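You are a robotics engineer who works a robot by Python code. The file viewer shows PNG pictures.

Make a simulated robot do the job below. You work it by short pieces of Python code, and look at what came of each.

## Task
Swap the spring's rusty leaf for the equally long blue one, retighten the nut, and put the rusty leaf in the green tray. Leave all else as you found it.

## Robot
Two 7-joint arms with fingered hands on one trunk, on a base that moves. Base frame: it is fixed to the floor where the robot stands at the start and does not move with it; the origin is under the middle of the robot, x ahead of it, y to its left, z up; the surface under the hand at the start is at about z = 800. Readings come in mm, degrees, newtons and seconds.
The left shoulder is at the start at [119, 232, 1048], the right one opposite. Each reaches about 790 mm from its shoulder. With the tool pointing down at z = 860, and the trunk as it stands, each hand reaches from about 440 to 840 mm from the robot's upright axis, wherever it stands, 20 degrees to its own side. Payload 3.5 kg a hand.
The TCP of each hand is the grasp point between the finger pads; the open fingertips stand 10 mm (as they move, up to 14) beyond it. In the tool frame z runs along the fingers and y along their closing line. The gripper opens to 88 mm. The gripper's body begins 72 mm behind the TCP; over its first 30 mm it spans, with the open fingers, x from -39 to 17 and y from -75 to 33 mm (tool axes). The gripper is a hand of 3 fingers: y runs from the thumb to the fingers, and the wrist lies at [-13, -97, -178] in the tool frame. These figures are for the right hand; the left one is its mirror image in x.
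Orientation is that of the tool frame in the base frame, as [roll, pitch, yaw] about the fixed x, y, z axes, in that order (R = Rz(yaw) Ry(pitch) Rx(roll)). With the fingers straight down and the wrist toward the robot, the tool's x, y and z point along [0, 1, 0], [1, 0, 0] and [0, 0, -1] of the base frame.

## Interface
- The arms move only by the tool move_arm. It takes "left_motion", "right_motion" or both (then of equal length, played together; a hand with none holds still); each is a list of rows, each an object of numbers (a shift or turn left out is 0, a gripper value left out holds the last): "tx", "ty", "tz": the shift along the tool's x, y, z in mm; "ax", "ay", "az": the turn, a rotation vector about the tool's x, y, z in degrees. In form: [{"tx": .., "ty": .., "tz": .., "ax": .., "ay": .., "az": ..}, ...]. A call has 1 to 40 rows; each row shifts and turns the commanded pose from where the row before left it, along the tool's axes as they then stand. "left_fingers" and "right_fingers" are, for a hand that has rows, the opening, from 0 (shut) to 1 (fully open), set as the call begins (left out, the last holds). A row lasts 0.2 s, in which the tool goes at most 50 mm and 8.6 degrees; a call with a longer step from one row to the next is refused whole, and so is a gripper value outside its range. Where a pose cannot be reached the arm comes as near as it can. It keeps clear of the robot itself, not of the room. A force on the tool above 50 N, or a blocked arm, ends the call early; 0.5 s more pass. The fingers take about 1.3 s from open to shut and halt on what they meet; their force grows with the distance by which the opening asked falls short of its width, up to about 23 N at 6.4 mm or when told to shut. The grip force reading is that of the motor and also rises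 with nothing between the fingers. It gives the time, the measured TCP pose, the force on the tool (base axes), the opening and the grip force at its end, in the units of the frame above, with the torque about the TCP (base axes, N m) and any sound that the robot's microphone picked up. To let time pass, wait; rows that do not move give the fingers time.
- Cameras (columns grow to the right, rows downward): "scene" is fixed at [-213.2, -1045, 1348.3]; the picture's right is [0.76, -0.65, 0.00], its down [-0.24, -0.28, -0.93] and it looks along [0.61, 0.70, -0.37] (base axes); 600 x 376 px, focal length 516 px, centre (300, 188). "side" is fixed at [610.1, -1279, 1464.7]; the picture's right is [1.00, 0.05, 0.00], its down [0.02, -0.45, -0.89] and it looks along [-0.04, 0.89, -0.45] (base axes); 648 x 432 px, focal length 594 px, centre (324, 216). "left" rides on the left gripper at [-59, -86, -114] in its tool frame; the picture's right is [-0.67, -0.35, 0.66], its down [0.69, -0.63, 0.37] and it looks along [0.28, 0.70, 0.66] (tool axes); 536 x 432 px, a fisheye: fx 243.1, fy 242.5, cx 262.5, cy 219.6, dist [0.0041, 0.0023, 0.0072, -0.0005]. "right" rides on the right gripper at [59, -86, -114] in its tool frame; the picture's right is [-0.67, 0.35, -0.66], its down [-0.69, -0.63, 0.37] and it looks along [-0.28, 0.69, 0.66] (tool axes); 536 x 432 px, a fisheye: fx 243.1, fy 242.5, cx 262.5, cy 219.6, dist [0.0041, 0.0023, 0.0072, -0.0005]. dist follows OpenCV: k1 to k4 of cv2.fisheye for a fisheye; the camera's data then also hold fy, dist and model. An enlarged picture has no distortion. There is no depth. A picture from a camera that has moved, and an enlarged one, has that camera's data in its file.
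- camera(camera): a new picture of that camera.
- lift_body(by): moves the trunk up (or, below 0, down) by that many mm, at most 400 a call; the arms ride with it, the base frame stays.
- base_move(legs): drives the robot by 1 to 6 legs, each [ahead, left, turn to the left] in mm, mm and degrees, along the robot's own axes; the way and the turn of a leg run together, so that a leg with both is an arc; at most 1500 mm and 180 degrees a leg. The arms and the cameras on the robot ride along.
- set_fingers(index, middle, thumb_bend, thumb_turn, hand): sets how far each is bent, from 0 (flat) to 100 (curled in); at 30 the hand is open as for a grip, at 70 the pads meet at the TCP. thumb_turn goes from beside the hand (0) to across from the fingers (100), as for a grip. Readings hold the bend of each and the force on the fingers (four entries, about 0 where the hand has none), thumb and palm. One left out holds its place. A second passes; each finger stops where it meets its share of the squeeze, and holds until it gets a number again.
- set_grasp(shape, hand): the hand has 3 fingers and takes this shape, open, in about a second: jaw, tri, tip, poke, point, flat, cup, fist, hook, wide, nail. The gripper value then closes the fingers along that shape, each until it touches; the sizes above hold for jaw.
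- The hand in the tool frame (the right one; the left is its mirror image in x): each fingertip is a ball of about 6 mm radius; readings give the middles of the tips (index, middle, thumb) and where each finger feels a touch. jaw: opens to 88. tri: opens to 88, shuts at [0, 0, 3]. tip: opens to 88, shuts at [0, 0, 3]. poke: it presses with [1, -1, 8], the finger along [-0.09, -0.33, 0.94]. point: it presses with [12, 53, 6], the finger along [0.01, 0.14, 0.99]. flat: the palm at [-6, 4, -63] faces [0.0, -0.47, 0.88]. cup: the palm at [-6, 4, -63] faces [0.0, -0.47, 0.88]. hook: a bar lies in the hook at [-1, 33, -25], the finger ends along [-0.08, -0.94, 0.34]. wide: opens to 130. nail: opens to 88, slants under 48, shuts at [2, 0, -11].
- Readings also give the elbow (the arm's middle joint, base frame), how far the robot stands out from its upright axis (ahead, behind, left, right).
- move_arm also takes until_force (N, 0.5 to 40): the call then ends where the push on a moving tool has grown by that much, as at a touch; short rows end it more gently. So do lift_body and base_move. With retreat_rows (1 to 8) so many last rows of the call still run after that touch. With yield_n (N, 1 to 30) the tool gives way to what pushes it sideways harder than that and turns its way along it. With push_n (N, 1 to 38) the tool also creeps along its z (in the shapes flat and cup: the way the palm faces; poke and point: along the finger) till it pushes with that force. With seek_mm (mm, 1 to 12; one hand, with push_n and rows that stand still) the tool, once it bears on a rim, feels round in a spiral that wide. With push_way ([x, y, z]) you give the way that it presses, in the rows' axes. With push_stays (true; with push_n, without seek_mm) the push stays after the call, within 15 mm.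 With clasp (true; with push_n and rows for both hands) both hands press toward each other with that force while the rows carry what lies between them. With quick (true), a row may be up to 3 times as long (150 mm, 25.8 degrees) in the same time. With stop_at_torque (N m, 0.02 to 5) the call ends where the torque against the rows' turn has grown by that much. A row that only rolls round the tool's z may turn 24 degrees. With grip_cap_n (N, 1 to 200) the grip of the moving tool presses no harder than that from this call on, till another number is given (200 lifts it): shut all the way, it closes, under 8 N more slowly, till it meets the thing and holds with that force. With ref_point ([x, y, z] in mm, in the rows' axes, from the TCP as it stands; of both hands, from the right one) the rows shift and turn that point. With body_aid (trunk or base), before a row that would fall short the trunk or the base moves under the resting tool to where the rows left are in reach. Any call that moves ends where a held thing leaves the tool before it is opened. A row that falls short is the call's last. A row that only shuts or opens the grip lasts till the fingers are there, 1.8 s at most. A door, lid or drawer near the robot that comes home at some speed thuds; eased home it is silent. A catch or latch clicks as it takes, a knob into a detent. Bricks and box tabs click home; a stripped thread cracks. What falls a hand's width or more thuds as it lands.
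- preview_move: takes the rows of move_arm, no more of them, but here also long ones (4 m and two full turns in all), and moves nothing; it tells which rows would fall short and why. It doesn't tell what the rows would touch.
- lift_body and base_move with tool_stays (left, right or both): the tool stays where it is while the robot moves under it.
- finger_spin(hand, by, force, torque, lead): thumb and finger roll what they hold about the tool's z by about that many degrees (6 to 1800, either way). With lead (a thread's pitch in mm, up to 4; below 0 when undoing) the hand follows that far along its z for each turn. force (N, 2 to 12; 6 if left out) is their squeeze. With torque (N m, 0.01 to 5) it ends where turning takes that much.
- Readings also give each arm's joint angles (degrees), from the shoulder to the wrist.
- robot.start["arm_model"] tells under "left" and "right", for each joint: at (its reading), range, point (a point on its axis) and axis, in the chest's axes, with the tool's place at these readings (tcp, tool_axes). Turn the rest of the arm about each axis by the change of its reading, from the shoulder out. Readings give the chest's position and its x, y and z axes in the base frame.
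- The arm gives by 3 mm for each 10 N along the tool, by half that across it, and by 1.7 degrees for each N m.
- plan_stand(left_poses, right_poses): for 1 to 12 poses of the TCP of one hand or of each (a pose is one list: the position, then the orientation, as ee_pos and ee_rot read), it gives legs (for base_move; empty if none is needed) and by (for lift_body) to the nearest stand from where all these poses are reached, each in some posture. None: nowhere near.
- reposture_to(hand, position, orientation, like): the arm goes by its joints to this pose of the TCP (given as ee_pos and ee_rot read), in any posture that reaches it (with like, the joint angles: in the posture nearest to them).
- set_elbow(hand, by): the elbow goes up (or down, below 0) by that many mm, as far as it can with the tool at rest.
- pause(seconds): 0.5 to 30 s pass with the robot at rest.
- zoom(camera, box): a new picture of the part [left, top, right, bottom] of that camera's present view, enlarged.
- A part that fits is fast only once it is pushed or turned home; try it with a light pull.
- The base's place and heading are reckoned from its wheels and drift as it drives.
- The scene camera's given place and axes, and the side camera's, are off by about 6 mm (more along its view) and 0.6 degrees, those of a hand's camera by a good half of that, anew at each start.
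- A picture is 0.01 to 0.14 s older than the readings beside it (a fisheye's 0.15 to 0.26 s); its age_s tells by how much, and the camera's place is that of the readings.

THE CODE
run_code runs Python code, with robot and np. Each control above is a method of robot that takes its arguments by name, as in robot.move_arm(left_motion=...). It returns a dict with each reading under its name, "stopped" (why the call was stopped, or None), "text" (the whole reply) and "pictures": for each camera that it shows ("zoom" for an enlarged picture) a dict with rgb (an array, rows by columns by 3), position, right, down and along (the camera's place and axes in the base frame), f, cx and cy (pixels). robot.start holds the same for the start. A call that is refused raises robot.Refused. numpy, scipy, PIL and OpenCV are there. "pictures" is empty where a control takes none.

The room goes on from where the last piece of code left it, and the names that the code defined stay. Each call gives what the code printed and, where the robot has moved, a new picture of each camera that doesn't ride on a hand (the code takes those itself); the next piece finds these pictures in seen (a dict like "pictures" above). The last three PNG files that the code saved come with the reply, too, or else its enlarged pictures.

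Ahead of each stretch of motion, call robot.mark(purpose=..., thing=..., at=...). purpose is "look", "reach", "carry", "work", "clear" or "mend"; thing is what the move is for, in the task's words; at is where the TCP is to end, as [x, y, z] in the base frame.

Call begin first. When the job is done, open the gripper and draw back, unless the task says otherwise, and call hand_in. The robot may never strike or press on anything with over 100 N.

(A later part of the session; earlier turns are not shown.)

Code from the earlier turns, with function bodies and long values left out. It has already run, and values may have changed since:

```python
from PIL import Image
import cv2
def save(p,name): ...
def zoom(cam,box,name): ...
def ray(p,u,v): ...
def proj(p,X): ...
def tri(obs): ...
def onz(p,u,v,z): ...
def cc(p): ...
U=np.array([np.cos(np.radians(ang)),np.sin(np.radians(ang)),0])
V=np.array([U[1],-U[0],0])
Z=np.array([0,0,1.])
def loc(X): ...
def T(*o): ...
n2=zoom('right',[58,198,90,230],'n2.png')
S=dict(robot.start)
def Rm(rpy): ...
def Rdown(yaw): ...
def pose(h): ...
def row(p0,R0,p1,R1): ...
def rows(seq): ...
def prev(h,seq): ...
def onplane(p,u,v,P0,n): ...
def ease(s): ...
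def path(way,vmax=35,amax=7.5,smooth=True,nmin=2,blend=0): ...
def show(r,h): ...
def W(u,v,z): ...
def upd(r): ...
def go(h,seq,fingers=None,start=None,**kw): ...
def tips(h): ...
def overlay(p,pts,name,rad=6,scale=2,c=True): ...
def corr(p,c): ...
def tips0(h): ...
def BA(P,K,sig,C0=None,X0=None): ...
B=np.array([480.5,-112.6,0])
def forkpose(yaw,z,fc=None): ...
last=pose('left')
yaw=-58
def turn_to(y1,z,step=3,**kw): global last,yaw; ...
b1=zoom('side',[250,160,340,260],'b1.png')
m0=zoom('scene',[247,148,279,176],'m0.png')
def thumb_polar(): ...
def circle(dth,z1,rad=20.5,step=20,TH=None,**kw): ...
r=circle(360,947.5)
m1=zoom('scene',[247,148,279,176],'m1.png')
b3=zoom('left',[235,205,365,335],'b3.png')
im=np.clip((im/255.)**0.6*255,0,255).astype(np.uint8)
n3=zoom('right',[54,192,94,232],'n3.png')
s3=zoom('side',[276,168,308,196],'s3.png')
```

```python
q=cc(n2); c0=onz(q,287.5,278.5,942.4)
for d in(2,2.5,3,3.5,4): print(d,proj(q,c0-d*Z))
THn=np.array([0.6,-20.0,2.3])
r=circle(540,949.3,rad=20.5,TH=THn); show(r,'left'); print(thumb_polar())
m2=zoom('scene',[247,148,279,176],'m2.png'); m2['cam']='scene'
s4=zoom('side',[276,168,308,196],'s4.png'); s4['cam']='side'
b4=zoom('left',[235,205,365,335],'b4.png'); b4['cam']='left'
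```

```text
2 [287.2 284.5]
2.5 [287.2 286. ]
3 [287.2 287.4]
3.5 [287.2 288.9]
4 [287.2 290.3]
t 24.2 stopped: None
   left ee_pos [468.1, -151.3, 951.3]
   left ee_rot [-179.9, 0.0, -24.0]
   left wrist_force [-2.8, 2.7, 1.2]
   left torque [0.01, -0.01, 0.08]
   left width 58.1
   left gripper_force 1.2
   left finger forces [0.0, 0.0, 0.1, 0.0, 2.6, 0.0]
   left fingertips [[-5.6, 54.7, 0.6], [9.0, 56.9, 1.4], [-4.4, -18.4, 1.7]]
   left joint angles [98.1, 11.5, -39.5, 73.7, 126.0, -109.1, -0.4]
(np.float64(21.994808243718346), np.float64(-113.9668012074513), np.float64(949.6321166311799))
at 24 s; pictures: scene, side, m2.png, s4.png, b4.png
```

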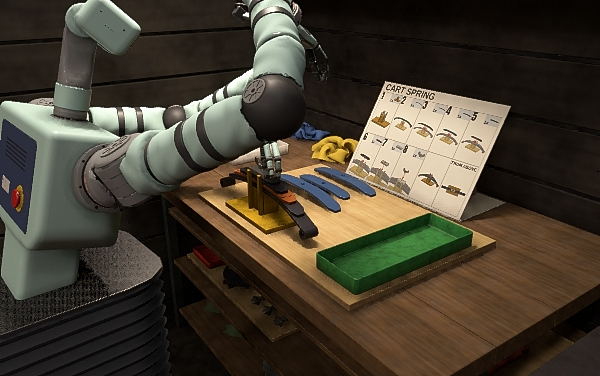

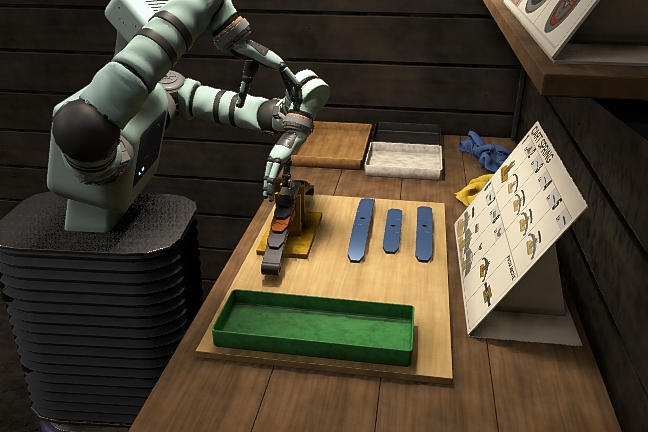

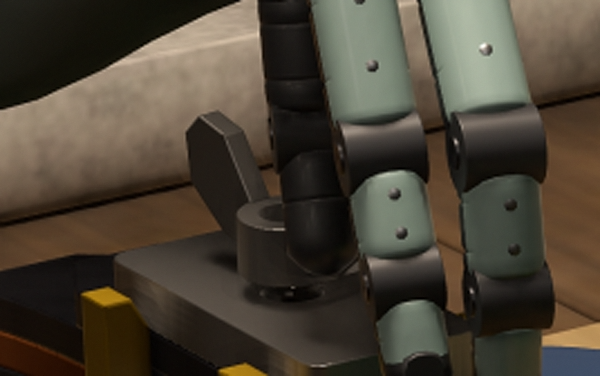

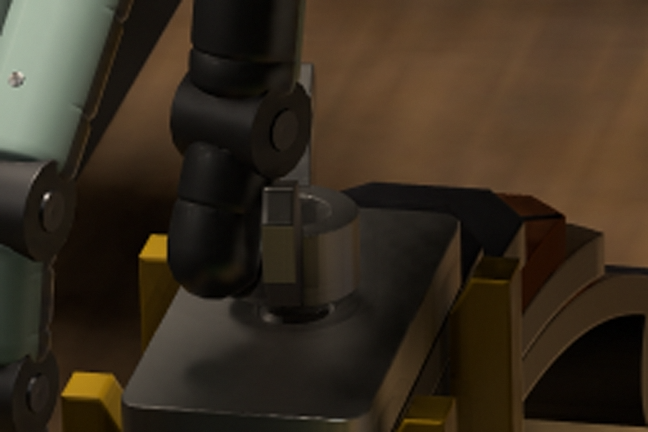

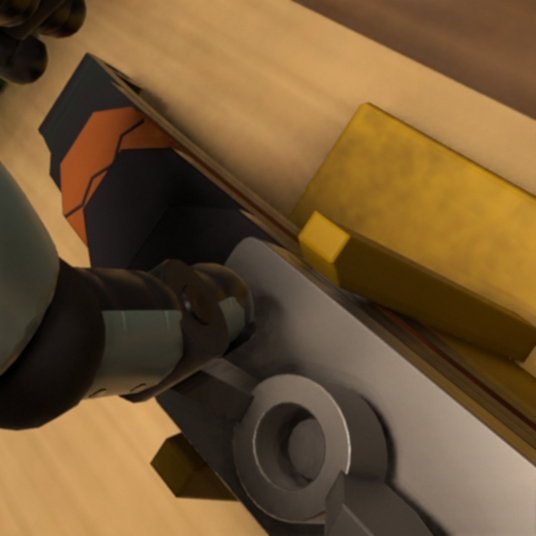

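```python
r=circle(215,950.3,rad=20.5,TH=THn); show(r,'left'); print(thumb_polar())
m3=zoom('scene',[247,148,279,176],'m3.png'); m3['cam']='scene'
s5=zoom('side',[276,168,308,196],'s5.png'); s5['cam']='side'
b5=zoom('left',[235,205,365,335],'b5.png'); b5['cam']='left'
```

```text
t 27.2 stopped: None
   left ee_pos [464.0, -110.8, 954.2]
   left ee_rot [-179.9, 0.0, -24.1]
   left wrist_force [3.3, 1.5, -0.9]
   left torque [-0.01, 0.0, -0.05]
   left width 61.1
   left gripper_force 1.1
   left finger forces [0.1, 0.1, 0.0, 0.0, 2.2, 0.0]
   left fingertips [[-5.6, 54.7, 0.6], [9.0, 56.9, 1.4], [1.1, -20.0, 2.6]]
   left joint angles [95.1, 18.2, -39.4, 82.6, 129.8, -110.2, 2.4]
(np.float64(20.935794209317827), np.float64(110.48703674825316), np.float64(951.6349105273434))
at 27 s; pictures: scene, side, m3.png, s5.png, b5.png
```

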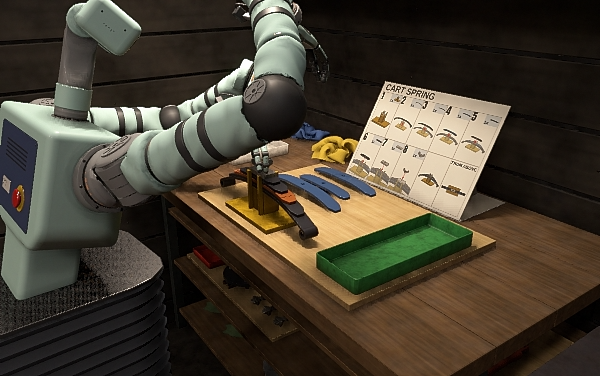

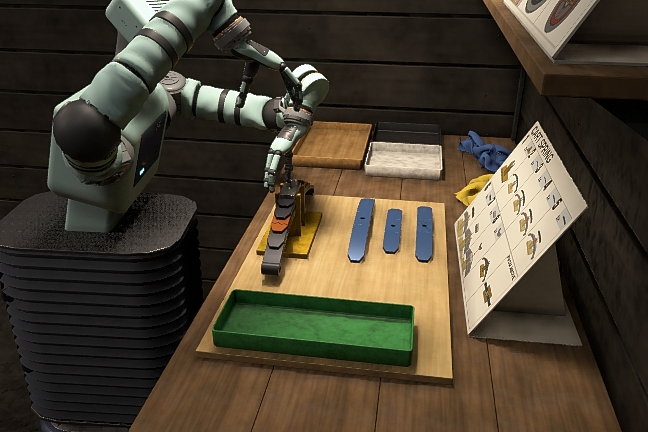

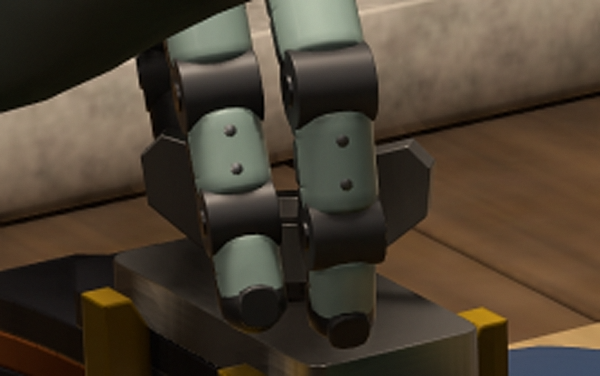

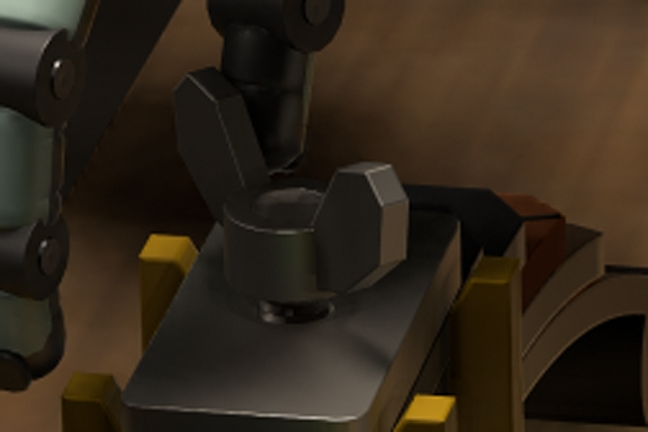

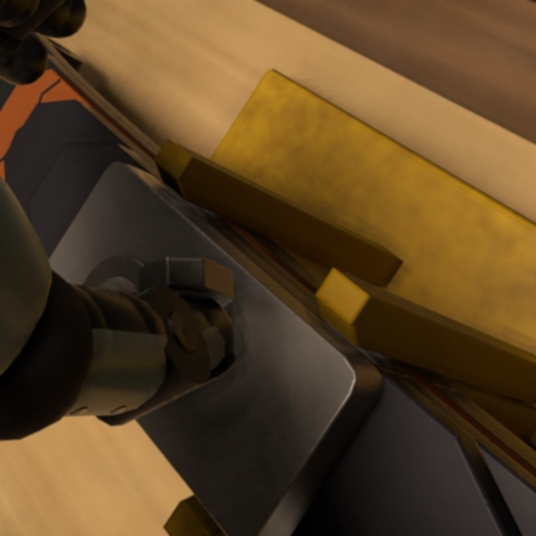

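```python
r=circle(186,950.8,rad=20.5,TH=THn); show(r,'left'); print(thumb_polar())
m4=zoom('scene',[247,148,279,176],'m4.png'); m4['cam']='scene'
s6=zoom('side',[276,168,308,196],'s6.png'); s6['cam']='side'
b6=zoom('left',[235,225,385,375],'b6.png'); b6['cam']='left'
```

```text
t 29.7 stopped: None
   left ee_pos [480.0, -150.3, 952.7]
   left ee_rot [-179.9, -0.1, -24.0]
   left wrist_force [-2.5, -0.6, 0.8]
   left torque [0.03, -0.04, 0.06]
   left width 56.3
   left gripper_force 2.0
   left finger forces [0.0, 0.1, 0.0, 0.1, 2.8, 0.0]
   left fingertips [[-5.6, 54.7, 0.6], [9.0, 56.9, 1.4], [-3.6, -14.7, 2.4]]
   left joint angles [99.3, 11.5, -39.6, 70.1, 126.8, -109.1, -3.1]
(np.float64(22.90997731148544), np.float64(-84.50018501557832), np.float64(950.3193804165953))
at 30 s; pictures: scene, side, m4.png, s6.png, b6.png
```

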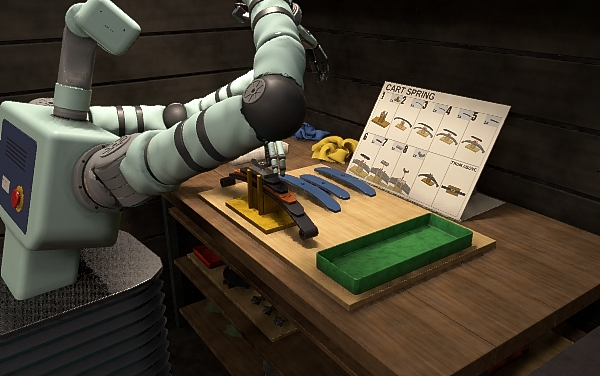

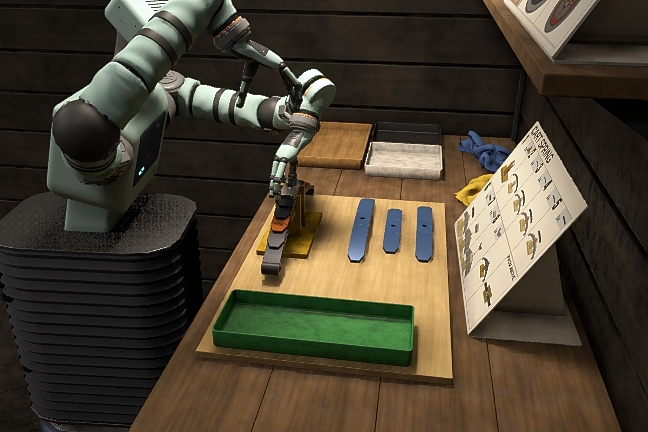

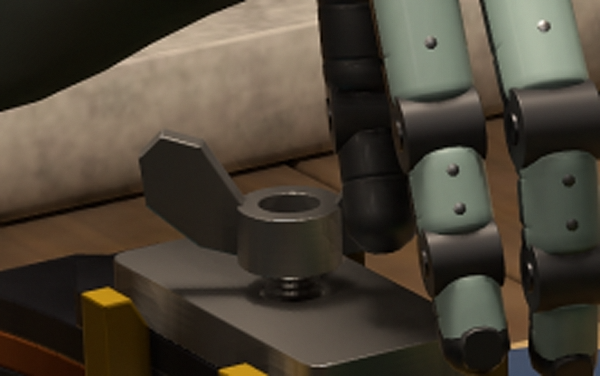

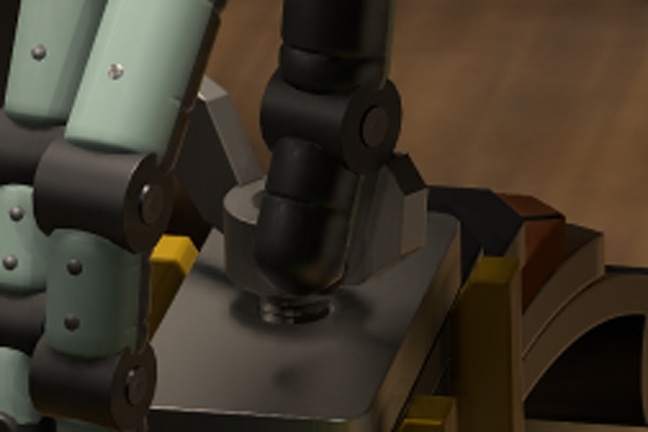

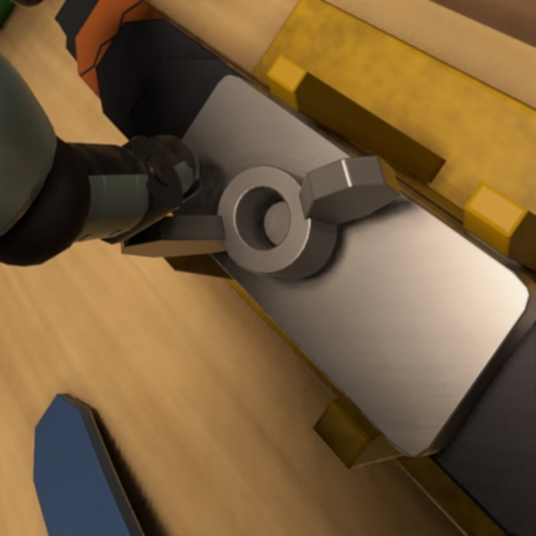

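```python
q=cc(b6); c0=onz(q,262,217,948.5); print(c0)
for d in(7,8,9,10): print(d,proj(q,c0-d*Z))
r=circle(168,951.6,rad=20.5,TH=THn); show(r,'left'); print(thumb_polar())
m5=zoom('scene',[247,148,279,176],'m5.png'); m5['cam']='scene'
s7=zoom('side',[276,168,308,196],'s7.png'); s7['cam']='side'
```

```text
[ 482.8 -110.6  948.5]
7 [280.4 222.4]
8 [282.9 223.1]
9 [285.3 223.9]
10 [287.8 224.6]
t 32.1 stopped: None
   left ee_pos [469.9, -110.7, 952.6]
   left ee_rot [-179.9, -0.1, -24.1]
   left wrist_force [0.4, 0.6, 0.8]
   left torque [-0.05, 0.02, 0.01]
   left width 58.2
   left gripper_force 0.1
   left finger forces [0.0, 0.0, 0.0, 0.0, 0.1, 0.0]
   left fingertips [[-5.6, 54.7, 0.6], [9.0, 56.9, 1.4], [-0.7, -17.0, 1.8]]
   left joint angles [94.6, 17.8, -38.7, 81.4, 129.5, -111.1, 1.7]
(np.float64(18.21867886307695), np.float64(103.63007296964902), np.float64(950.8284542902812))
at 32 s; pictures: scene, side, m5.png, s7.png
```

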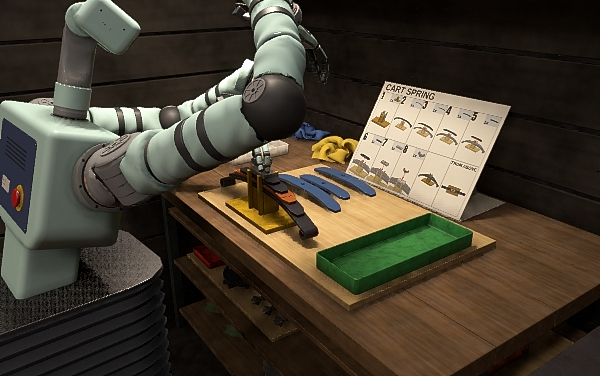

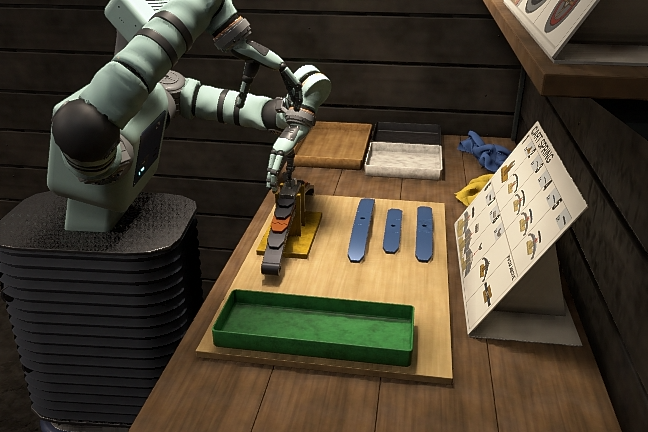

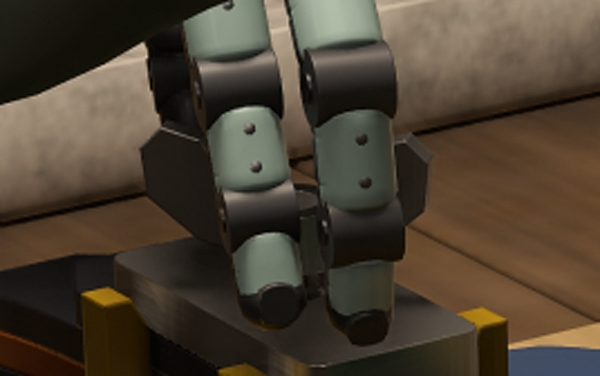

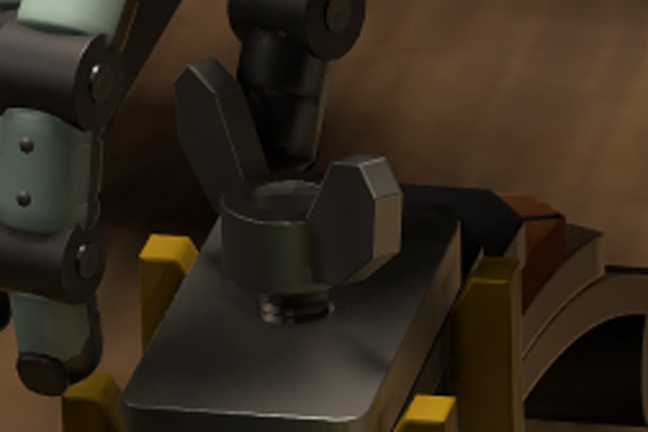

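```python
def wing_angle(p,a,b,z):
    A=onz(cc(p),*a,z);Bq=onz(cc(p),*b,z);d=A-Bq
    return np.degrees(np.arctan2(d[1],d[0])),np.linalg.norm(d),(A+Bq)/2
print('now',wing_angle(s7,(204,61),(371,159),962.5)); print('before',wing_angle(s5,(205,70),(376,165),961))
GC=np.array([1.5,0,0])
tgt=forkpose(-48,946.5,GC)
robot.mark(purpose='reach',thing='the wing nut',at=tgt[0].tolist())
p,R=pose('left')
seq=path([(p,R),forkpose(-38,951,GC),tgt],vmax=4,amax=5,blend=2)
r=go('left',seq,fingers=32/88); show(r,'left'); print(tgt[0])
m6=zoom('scene',[243,146,283,178],'m6.png'); m6['cam']='scene'
s8=zoom('side',[270,166,314,198],'s8.png'); s8['cam']='side'
b8=zoom('left',[235,215,345,325],'b8.png'); b8['cam']='left'
tp=tips('left'); pts=tp+[W(0,0,949.2)]
overlay(s8,pts,'o1.png',scale=1.5); overlay(m6,pts,'o2.png',scale=1.5); overlay(b8,pts,'o3.png',scale=1.5)
```

```text
now (np.float64(128.53053543747427), np.float64(42.773164133286926), array([ 479.5, -113.9,  962.5]))
before (np.float64(129.95481757164055), np.float64(42.211497352226075), array([ 479.8, -113. ,  961. ]))
t 34.0 stopped: None
   left ee_pos [479.9, -109.9, 946.5]
   left ee_rot [179.9, 0.0, -47.9]
   left wrist_force [-0.1, -0.8, -0.1]
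   left torque [-0.01, 0.02, 0.01]
   left width 32.1
   left gripper_force 0.1
   left finger forces [0.0, 0.0, 0.0, 0.0, 0.1, 0.0]
   left fingertips [[-5.3, 21.8, 3.3], [8.5, 21.4, 2.5], [-1.0, -23.2, 2.7]]
   left joint angles [99.7, 12.3, -39.9, 64.1, 146.5, -126.9, -17.6]
[ 479.5 -111.5  946.5]
at 34 s; pictures: scene, side, o1.png, o2.png, o3.png
```

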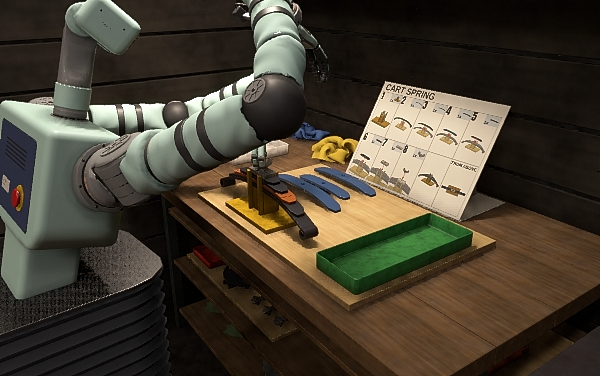

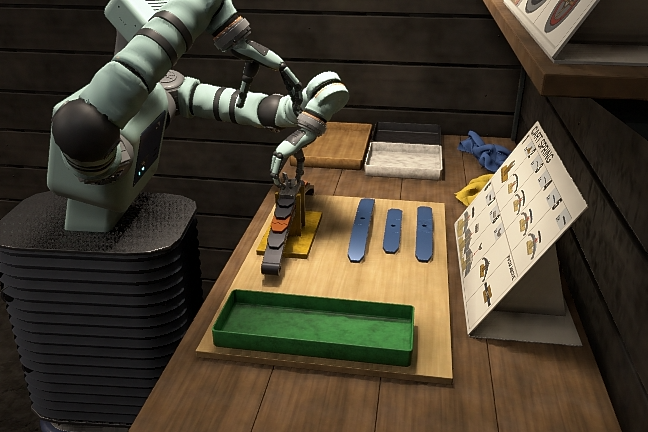

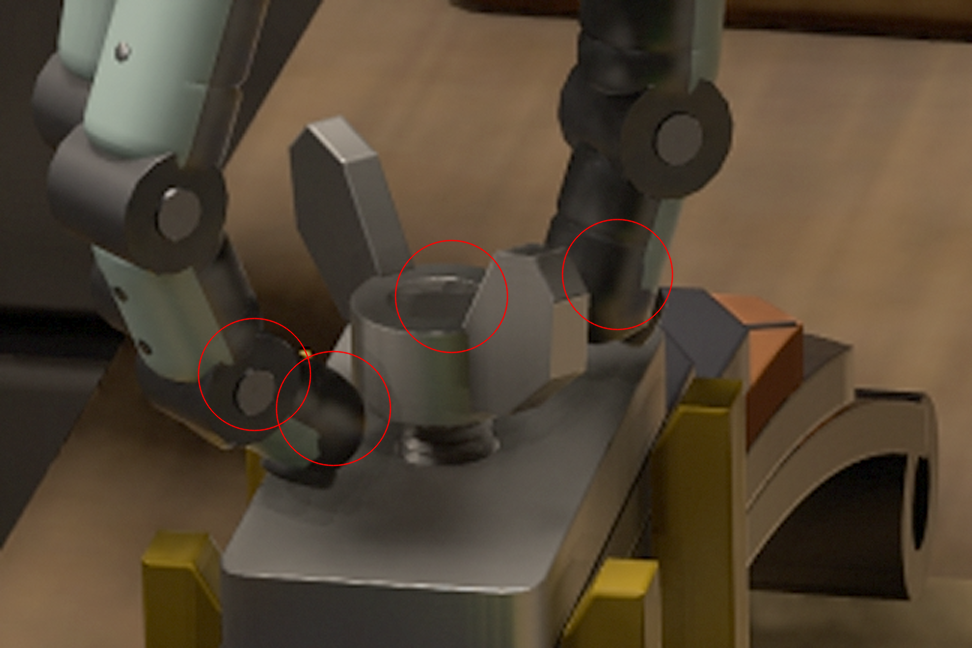

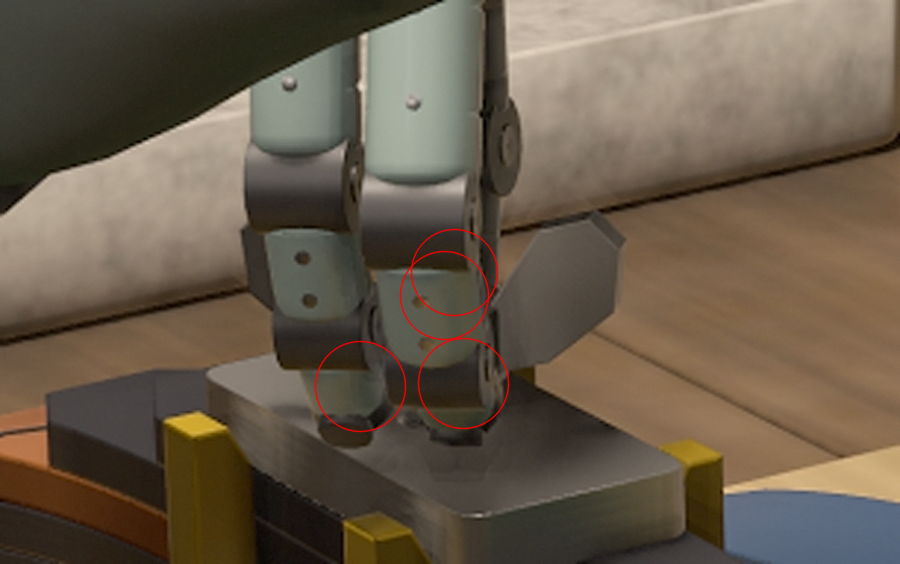

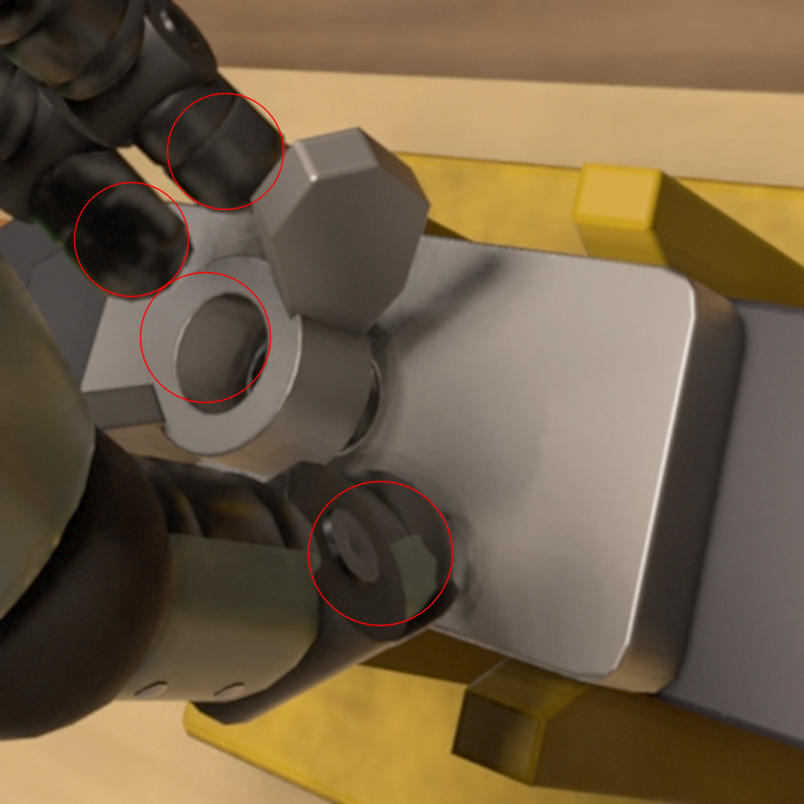

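```python
r=upd(robot.move_arm(left_motion=[dict(tx=0.5),{}, {}],left_fingers=0,grip_cap_n=7)); show(r,'left'); print(r.get('left_touch'))
NUTGRIP=pose('left')
s9=zoom('side',[270,166,314,198],'s9.png'); s9['cam']='side'
b9=zoom('left',[235,215,345,325],'b9.png'); b9['cam']='left'
m9=zoom('scene',[243,146,283,178],'m9.png'); m9['cam']='scene'
```

```text
t 35.8 stopped: None
   left ee_pos [479.9, -109.5, 946.5]
   left ee_rot [179.9, 0.0, -47.9]
   left wrist_force [-0.6, 0.4, 0.2]
   left torque [0.02, 0.02, 0.0]
   left width 12.7
   left gripper_force 5.9
   left finger forces [3.6, 1.8, 0.0, 0.0, 4.8, 0.0]
   left fingertips [[-4.9, 10.2, 3.2], [9.4, 11.9, 2.8], [-0.5, -12.4, 1.9]]
   left joint angles [99.7, 12.3, -39.9, 64.2, 146.4, -126.9, -17.5]
[[-3.3, 6.3, 2.7], [7.7, 8.1, 2.7], [0.8, -9.2, 1.4]]
at 36 s; pictures: scene, side, s9.png, b9.png, m9.png
```

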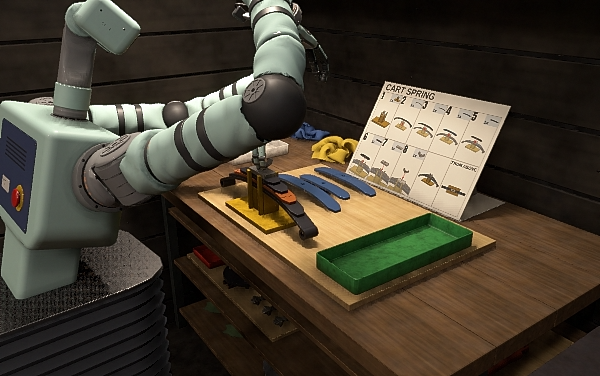

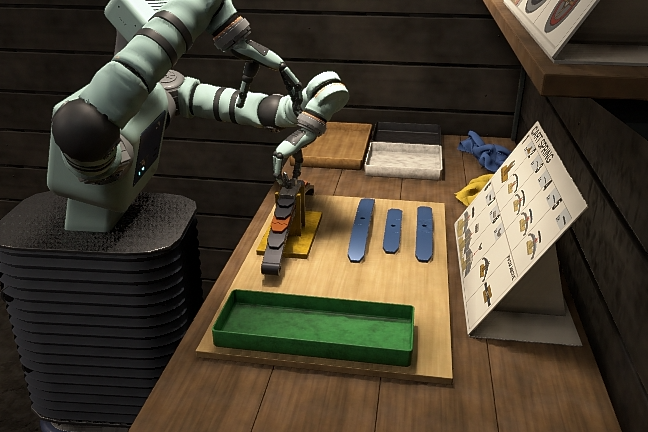

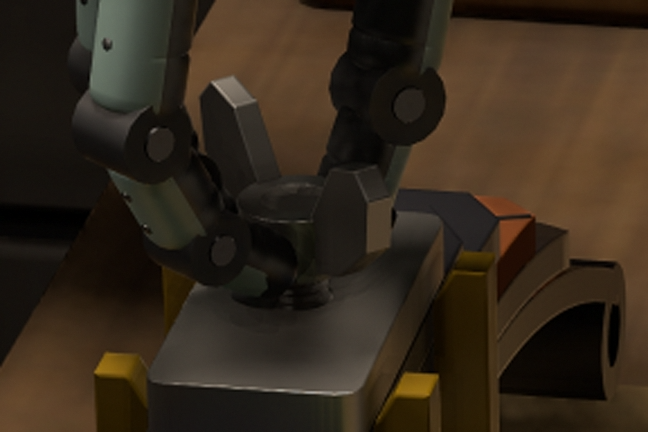

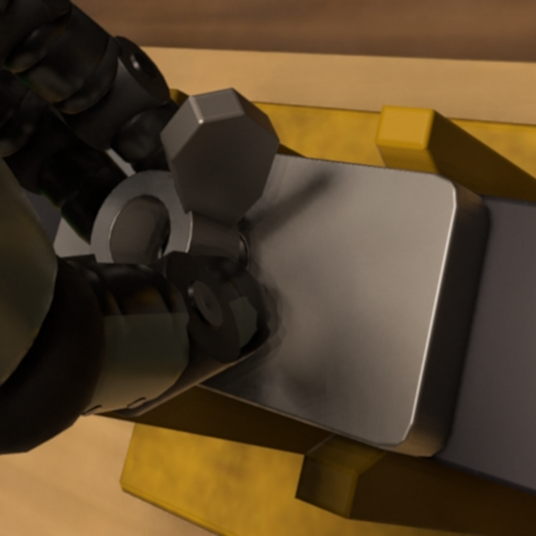

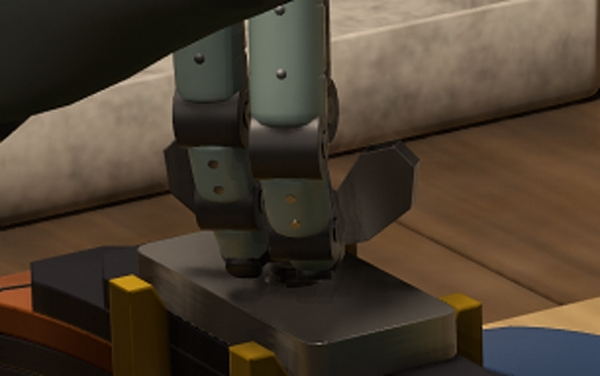

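```python
robot.mark(purpose='carry',thing='the wing nut',at=(pose('left')[0]+[0,0,16]).tolist())
r=upd(robot.move_arm(left_motion=[dict(tz=-t) for t in(1,1.5,2,3,4,4.5)],until_force=2.5)); show(r,'left'); print(r.get('left_touch'))
NUTUP=pose('left')
s10=zoom('side',[270,158,314,194],'s10.png'); s10['cam']='side'
b10=zoom('left',[235,215,345,325],'b10.png'); b10['cam']='left'
m10=zoom('scene',[243,142,283,178],'m10.png'); m10['cam']='scene'
```

```text
t 37.5 stopped: None
   left ee_pos [478.8, -111.6, 962.3]
   left ee_rot [179.9, 0.0, -47.9]
   left wrist_force [0.4, 0.4, 0.9]
   left torque [0.01, 0.02, -0.02]
   left width 12.0
   left gripper_force 7.0
   left finger forces [3.7, 2.4, 0.0, 0.0, 5.9, 0.0]
   left fingertips [[-4.9, 10.2, 3.2], [9.4, 11.9, 2.8], [-0.5, -12.4, 1.9]]
   left joint angles [102.3, 12.5, -40.0, 62.5, 148.8, -127.8, -16.7]
[[-2.9, 7.6, 2.8], [7.6, 8.1, 2.5], [0.8, -7.9, 1.6]]
at 38 s; pictures: scene, side, s10.png, b10.png, m10.png
```

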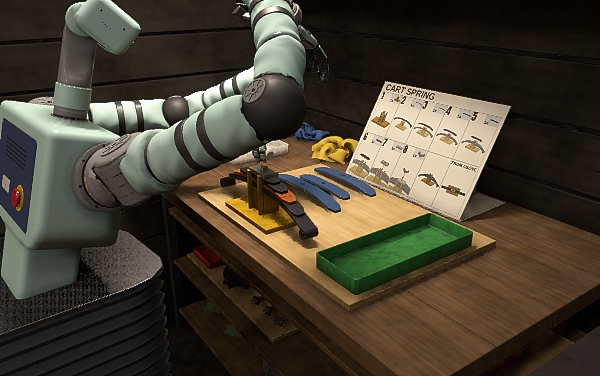

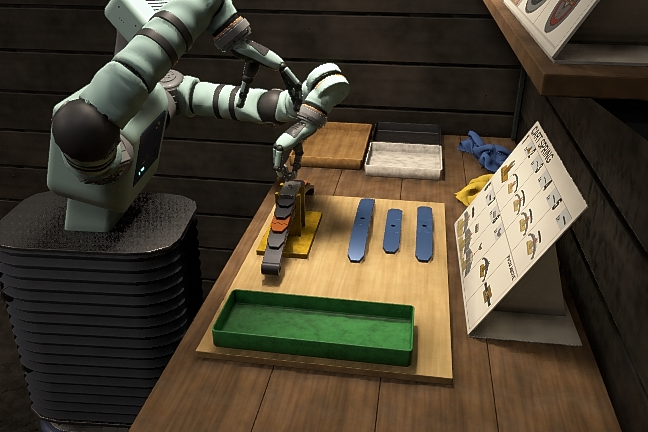

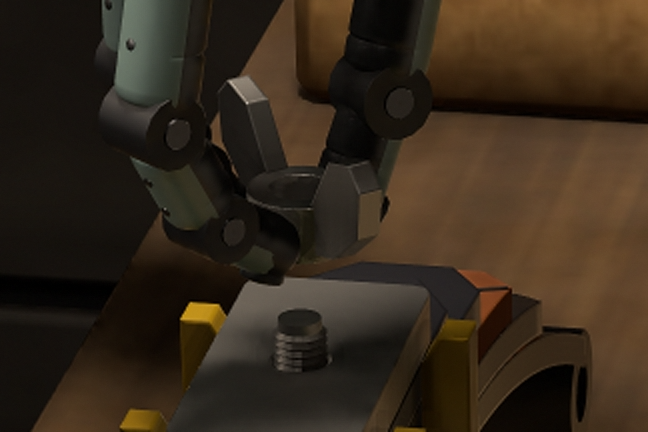

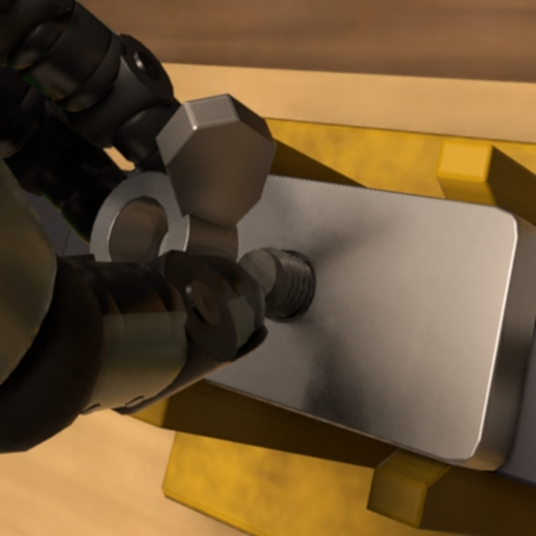

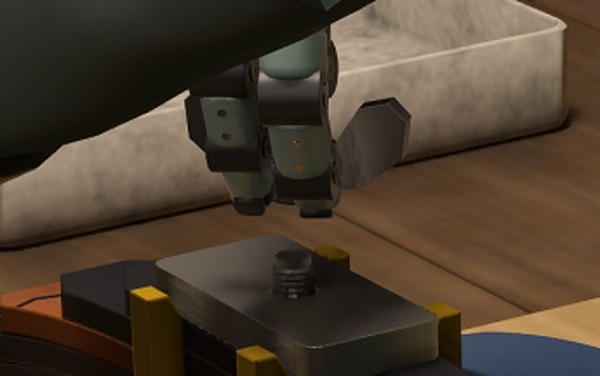

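```python
m11=zoom('scene',[243,162,283,192],'m11.png'); m11['cam']='scene'
q=cc(m11)
Bc=np.array([479.5,-111.8,0])
im=cv2.resize(np.clip((np.asarray(m11['rgb'])/255.)**0.5*255,0,255).astype(np.uint8),None,fx=2,fy=2,interpolation=cv2.INTER_CUBIC)
for z in np.arange(931.4,880,-8):
    a=(proj(q,Bc-17.2*V+z*Z+6*U)+.5)*2-.5;b=(proj(q,Bc-17.2*V+z*Z+2*U)+.5)*2-.5
    cv2.line(im,tuple(int(round(x)) for x in a),tuple(int(round(x)) for x in b),(0,255,0),1,cv2.LINE_AA)
Image.fromarray(im).save('o1.png')
print(tri([(cc(s10),300,319),(cc(m10),293,256)]))
```

```text
(array([ 479.6, -112. ,  939.6]), array([0.1, 0.1]))
at 38 s; pictures: m11.png, o1.png
```

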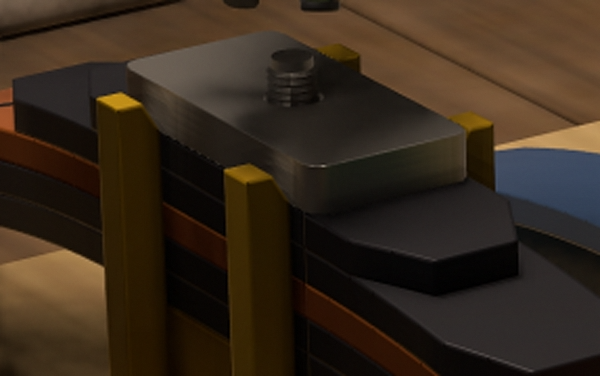

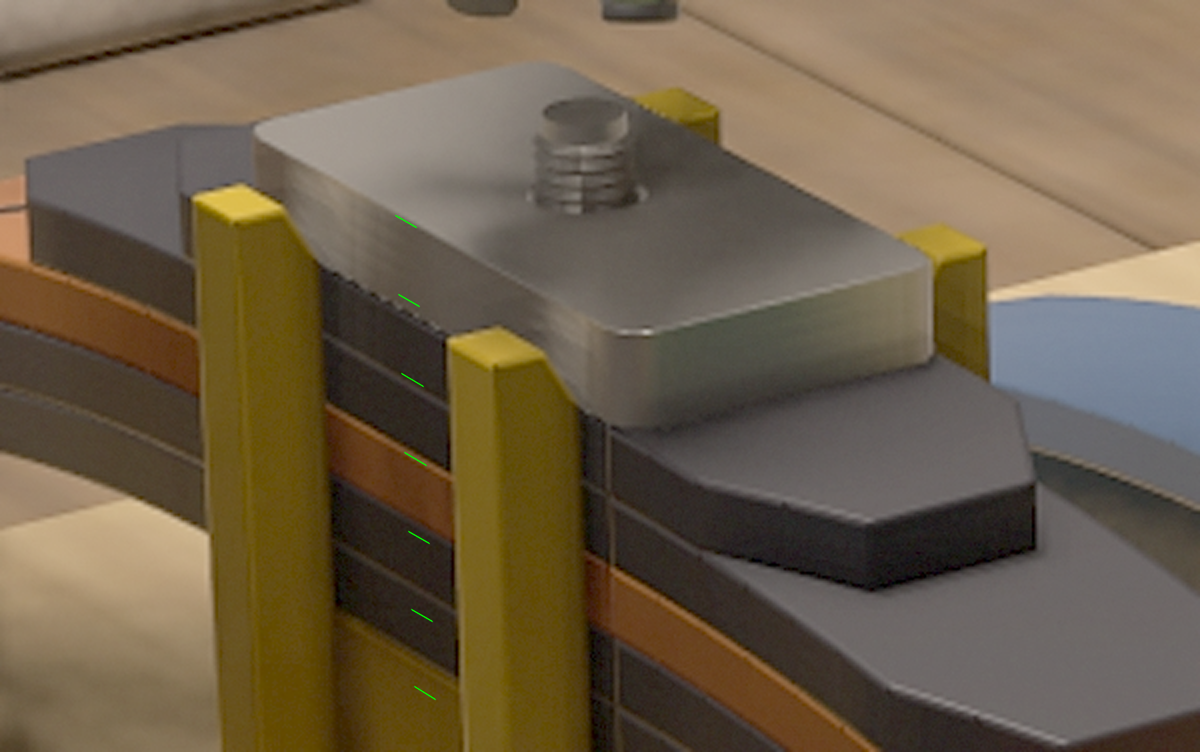

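```python
B=np.array([481.0,-112.0,0]); YAW=83.8
def both(seqL,seqR,fl=None,fr=None,delayR=0,delayL=0,preview=False,**kw):
    L=[{}]*delayL+rows([pose('left')]+seqL); Rr=[{}]*delayR+rows([pose('right')]+seqR)
    n=max(len(L),len(Rr)); L=L+[{}]*(n-len(L)); Rr=Rr+[{}]*(n-len(Rr))
    if preview: return robot.preview_move(left_motion=L,right_motion=Rr)
    a=dict(left_motion=L,right_motion=Rr)
    if fl is not None: a['left_fingers']=fl
    if fr is not None: a['right_fingers']=fr
    return upd(robot.move_arm(**a,**kw))
sL=path([pose('left'),(np.array([480,-100,1000.]),Rdown(-42)),(np.array([490,150,1040.]),Rdown(45))],vmax=32,amax=8,blend=25)
tgt=(W(1,0,958),Rdown(YAW))
sR=path([pose('right'),(W(-12,0,1030),Rdown(YAW)),tgt],vmax=30,blend=30)
print(len(sL),len(sR))
pr=both(sL,sR,delayR=7,preview=True); print(pr['text'])
if 'every row' in pr['text']:
    robot.mark(purpose='reach',thing='the plate and the two upper leaves',at=tgt[0].tolist())
    r=both(sL,sR,fr=52/88,delayR=7); show(r,'left'); show(r,'right'); print(tgt[0])
    s11=zoom('side',[262,155,322,200],'s11.png'); s11['cam']='side'
    m12=zoom('scene',[235,140,291,190],'m12.png'); m12['cam']='scene'
    r7=zoom('right',[165,215,305,355],'r7.png'); r7['cam']='right'
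    tp=tips('right'); pts=tp+[np.array([479.6,-112,939.6])]
    overlay(s11,pts,'o1.png',scale=1.5); overlay(m12,pts,'o2.png',scale=1.5); overlay(r7,pts,'o3.png',scale=1.5)
```

```text
16 13
every row is in reach
left fingertips at the last pose, as now bent (base frame): [[494.0, 139.0, 1037.0], [505.0, 148.0, 1037.0], [481.0, 159.0, 1038.0]]
right fingertips at the last pose, as now bent (base frame): [[529.0, -111.0, 957.0], [528.0, -125.0, 956.0], [430.0, -105.0, 958.0]]
t 41.1 stopped: stopped in row 16 (left hand): the held thing left the tool; the commanded pose is now the measured one
   left ee_pos [488.4, 140.0, 1039.1]
   left ee_rot [179.7, -0.1, 41.4]
   left wrist_force [-0.4, -0.3, -0.2]
   left torque [0.01, 0.02, -0.01]
   left width 0.2
   left gripper_force 2.1
   left finger forces [0.0, 0.0, 0.0, 0.0, 0.0, 0.0]
   left fingertips [[-4.8, 4.4, 3.7], [8.7, 5.6, 3.7], [-0.1, -7.4, 2.8]]
   left joint angles [90.7, 70.9, -32.5, 116.4, 127.4, -100.9, 52.1]
t 41.1 stopped: stopped in row 16 (left hand): the held thing left the tool; the commanded pose is now the measured one
   right ee_pos [477.0, -155.6, 1057.9]
   right ee_rot [-180.0, 0.3, 84.9]
   right wrist_force [-0.3, 0.1, -0.6]
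   right torque [0.02, 0.02, -0.02]
   right width 53.6
   right gripper_force 0.0
   right finger forces [0.1, 0.1, 0.0, 0.1, 0.0, 0.0]
   right fingertips [[5.7, 32.0, 3.8], [-8.8, 32.6, 3.1], [0.1, -32.2, 3.4]]
   right joint angles [123.9, 75.6, -66.1, 123.9, -131.0, 116.6, -137.9]
[ 481.1 -111.   958. ]
at 41 s; pictures: scene, side, o1.png, o2.png, o3.png
```

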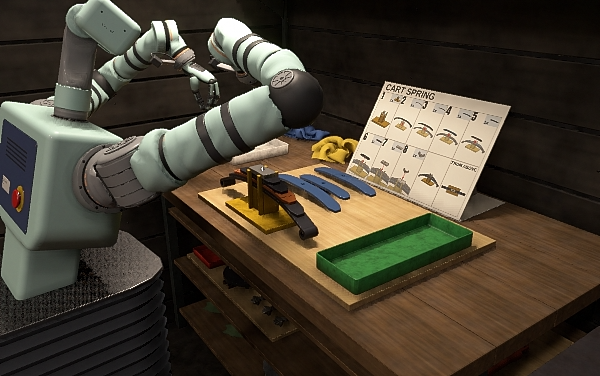

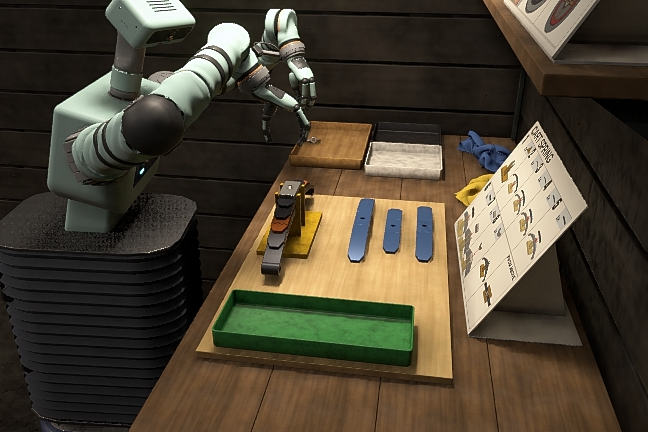

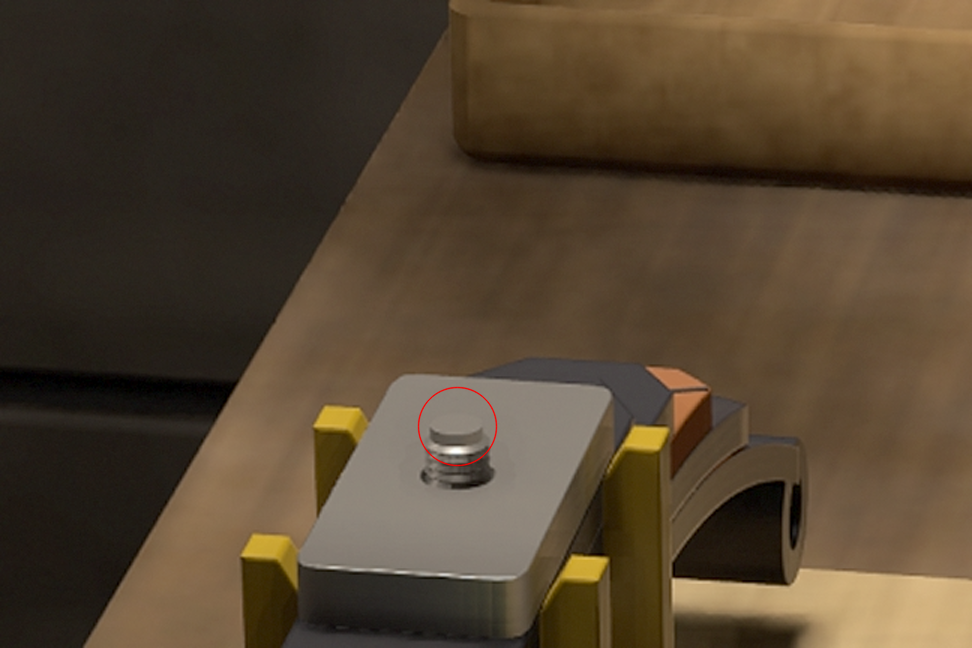

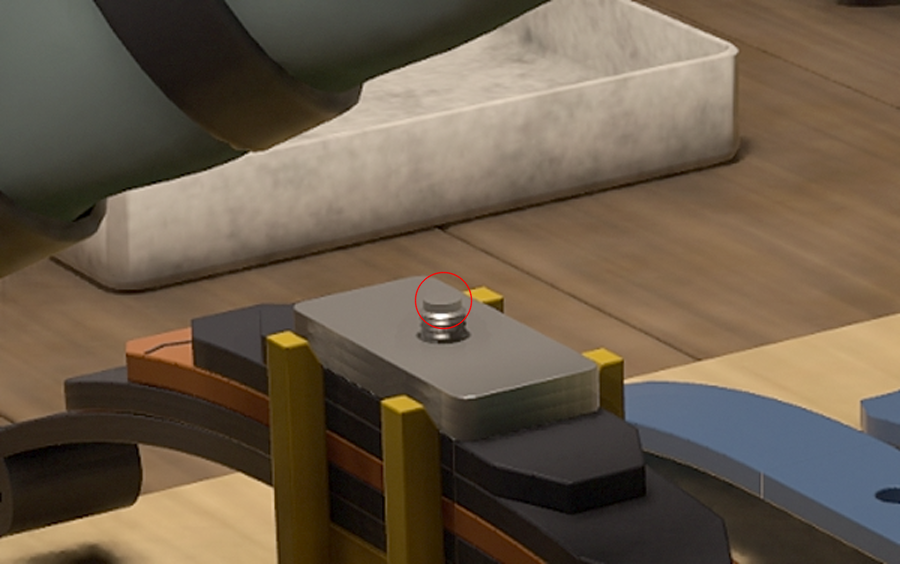

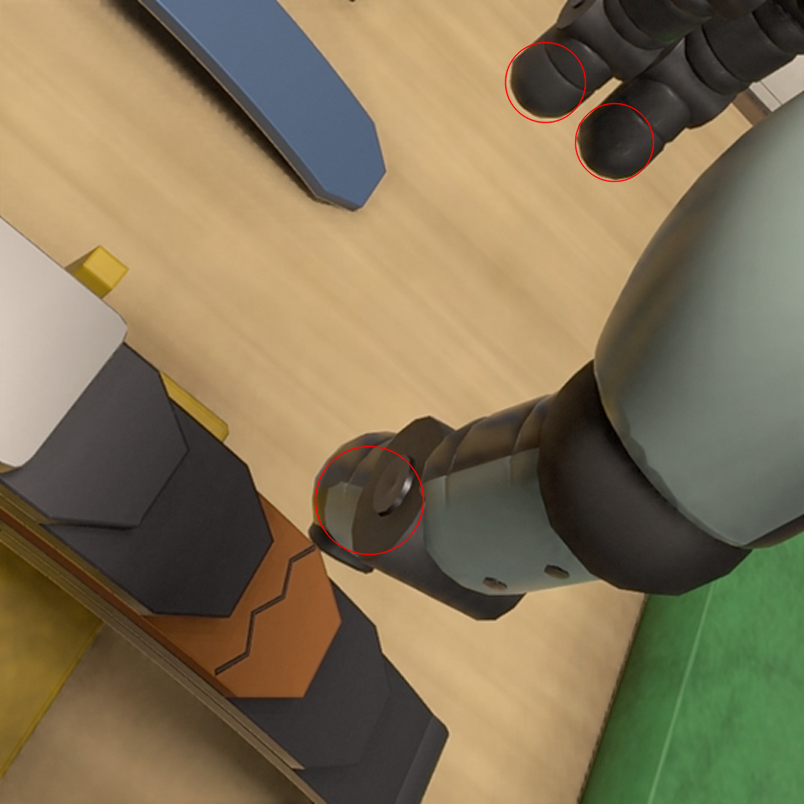

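```python
print(r['text'])
f1=zoom('side',[280,110,380,176],'f1.png'); f1['cam']='side'
f2=robot.camera(camera='left')['pictures']['left']; save(f2,'f2.png'); f2['cam']='left'
f3=robot.camera(camera='right')['pictures']['right']; save(f3,'f3.png'); f3['cam']='right'
```

```text
time: 41.1
left_ee_pos: [488.4, 140.0, 1039.1]
left_ee_rot: [179.7, -0.1, 41.4]
left_wrist_force: [-0.4, -0.3, -0.2]
left_torque: [0.01, 0.02, -0.01]
left_width: 0.2
left_gripper_force: 2.1
left_shape: jaw
left_bend: [70.0, 70.0, 70.0, 100.0]
left_finger forces: [0.0, 0.0, 0.0, 0.0, 0.0, 0.0]
left_fingertips: [[-4.8, 4.4, 3.7], [8.7, 5.6, 3.7], [-0.1, -7.4, 2.8]]
left_joint angles: [90.7, 70.9, -32.5, 116.4, 127.4, -100.9, 52.1]
left_elbow: [331.0, 449.8, 1074.3]
right_ee_pos: [477.0, -155.6, 1057.9]
right_ee_rot: [-180.0, 0.3, 84.9]
right_wrist_force: [-0.3, 0.1, -0.6]
right_torque: [0.02, 0.02, -0.02]
right_width: 53.6
right_gripper_force: 0.0
right_shape: jaw
right_bend: [46.0, 46.0, 45.0, 100.0]
right_finger forces: [0.1, 0.1, 0.0, 0.1, 0.0, 0.0]
right_fingertips: [[5.7, 32.0, 3.8], [-8.8, 32.6, 3.1], [0.1, -32.2, 3.4]]
right_joint angles: [123.9, 75.6, -66.1, 123.9, -131.0, 116.6, -137.9]
right_elbow: [305.9, -431.0, 1177.1]
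left joints allow a turn about the tool's z of: [60.0, -130.0]
right joints allow a turn about the tool's z of: [300.0, -40.0]
trunk travel left (down, up): [-122.0, 333.0]
robot x, y, heading: [4.6, 2.4, -0.3]
stands out: [535.0, 238.0, 522.0, 494.0]
chest position: [61.0, -1.0, 1034.9]
chest axes: [[0.957, 0.0004, -0.29], [-0.0002, 1.0, 0.0008], [0.29, -0.0007, 0.957]]
heard: thud
stopped in row 16 (left hand): the held thing left the tool; the commanded pose is now the measured one
at 41 s; pictures: f1.png, f2.png, f3.png
```

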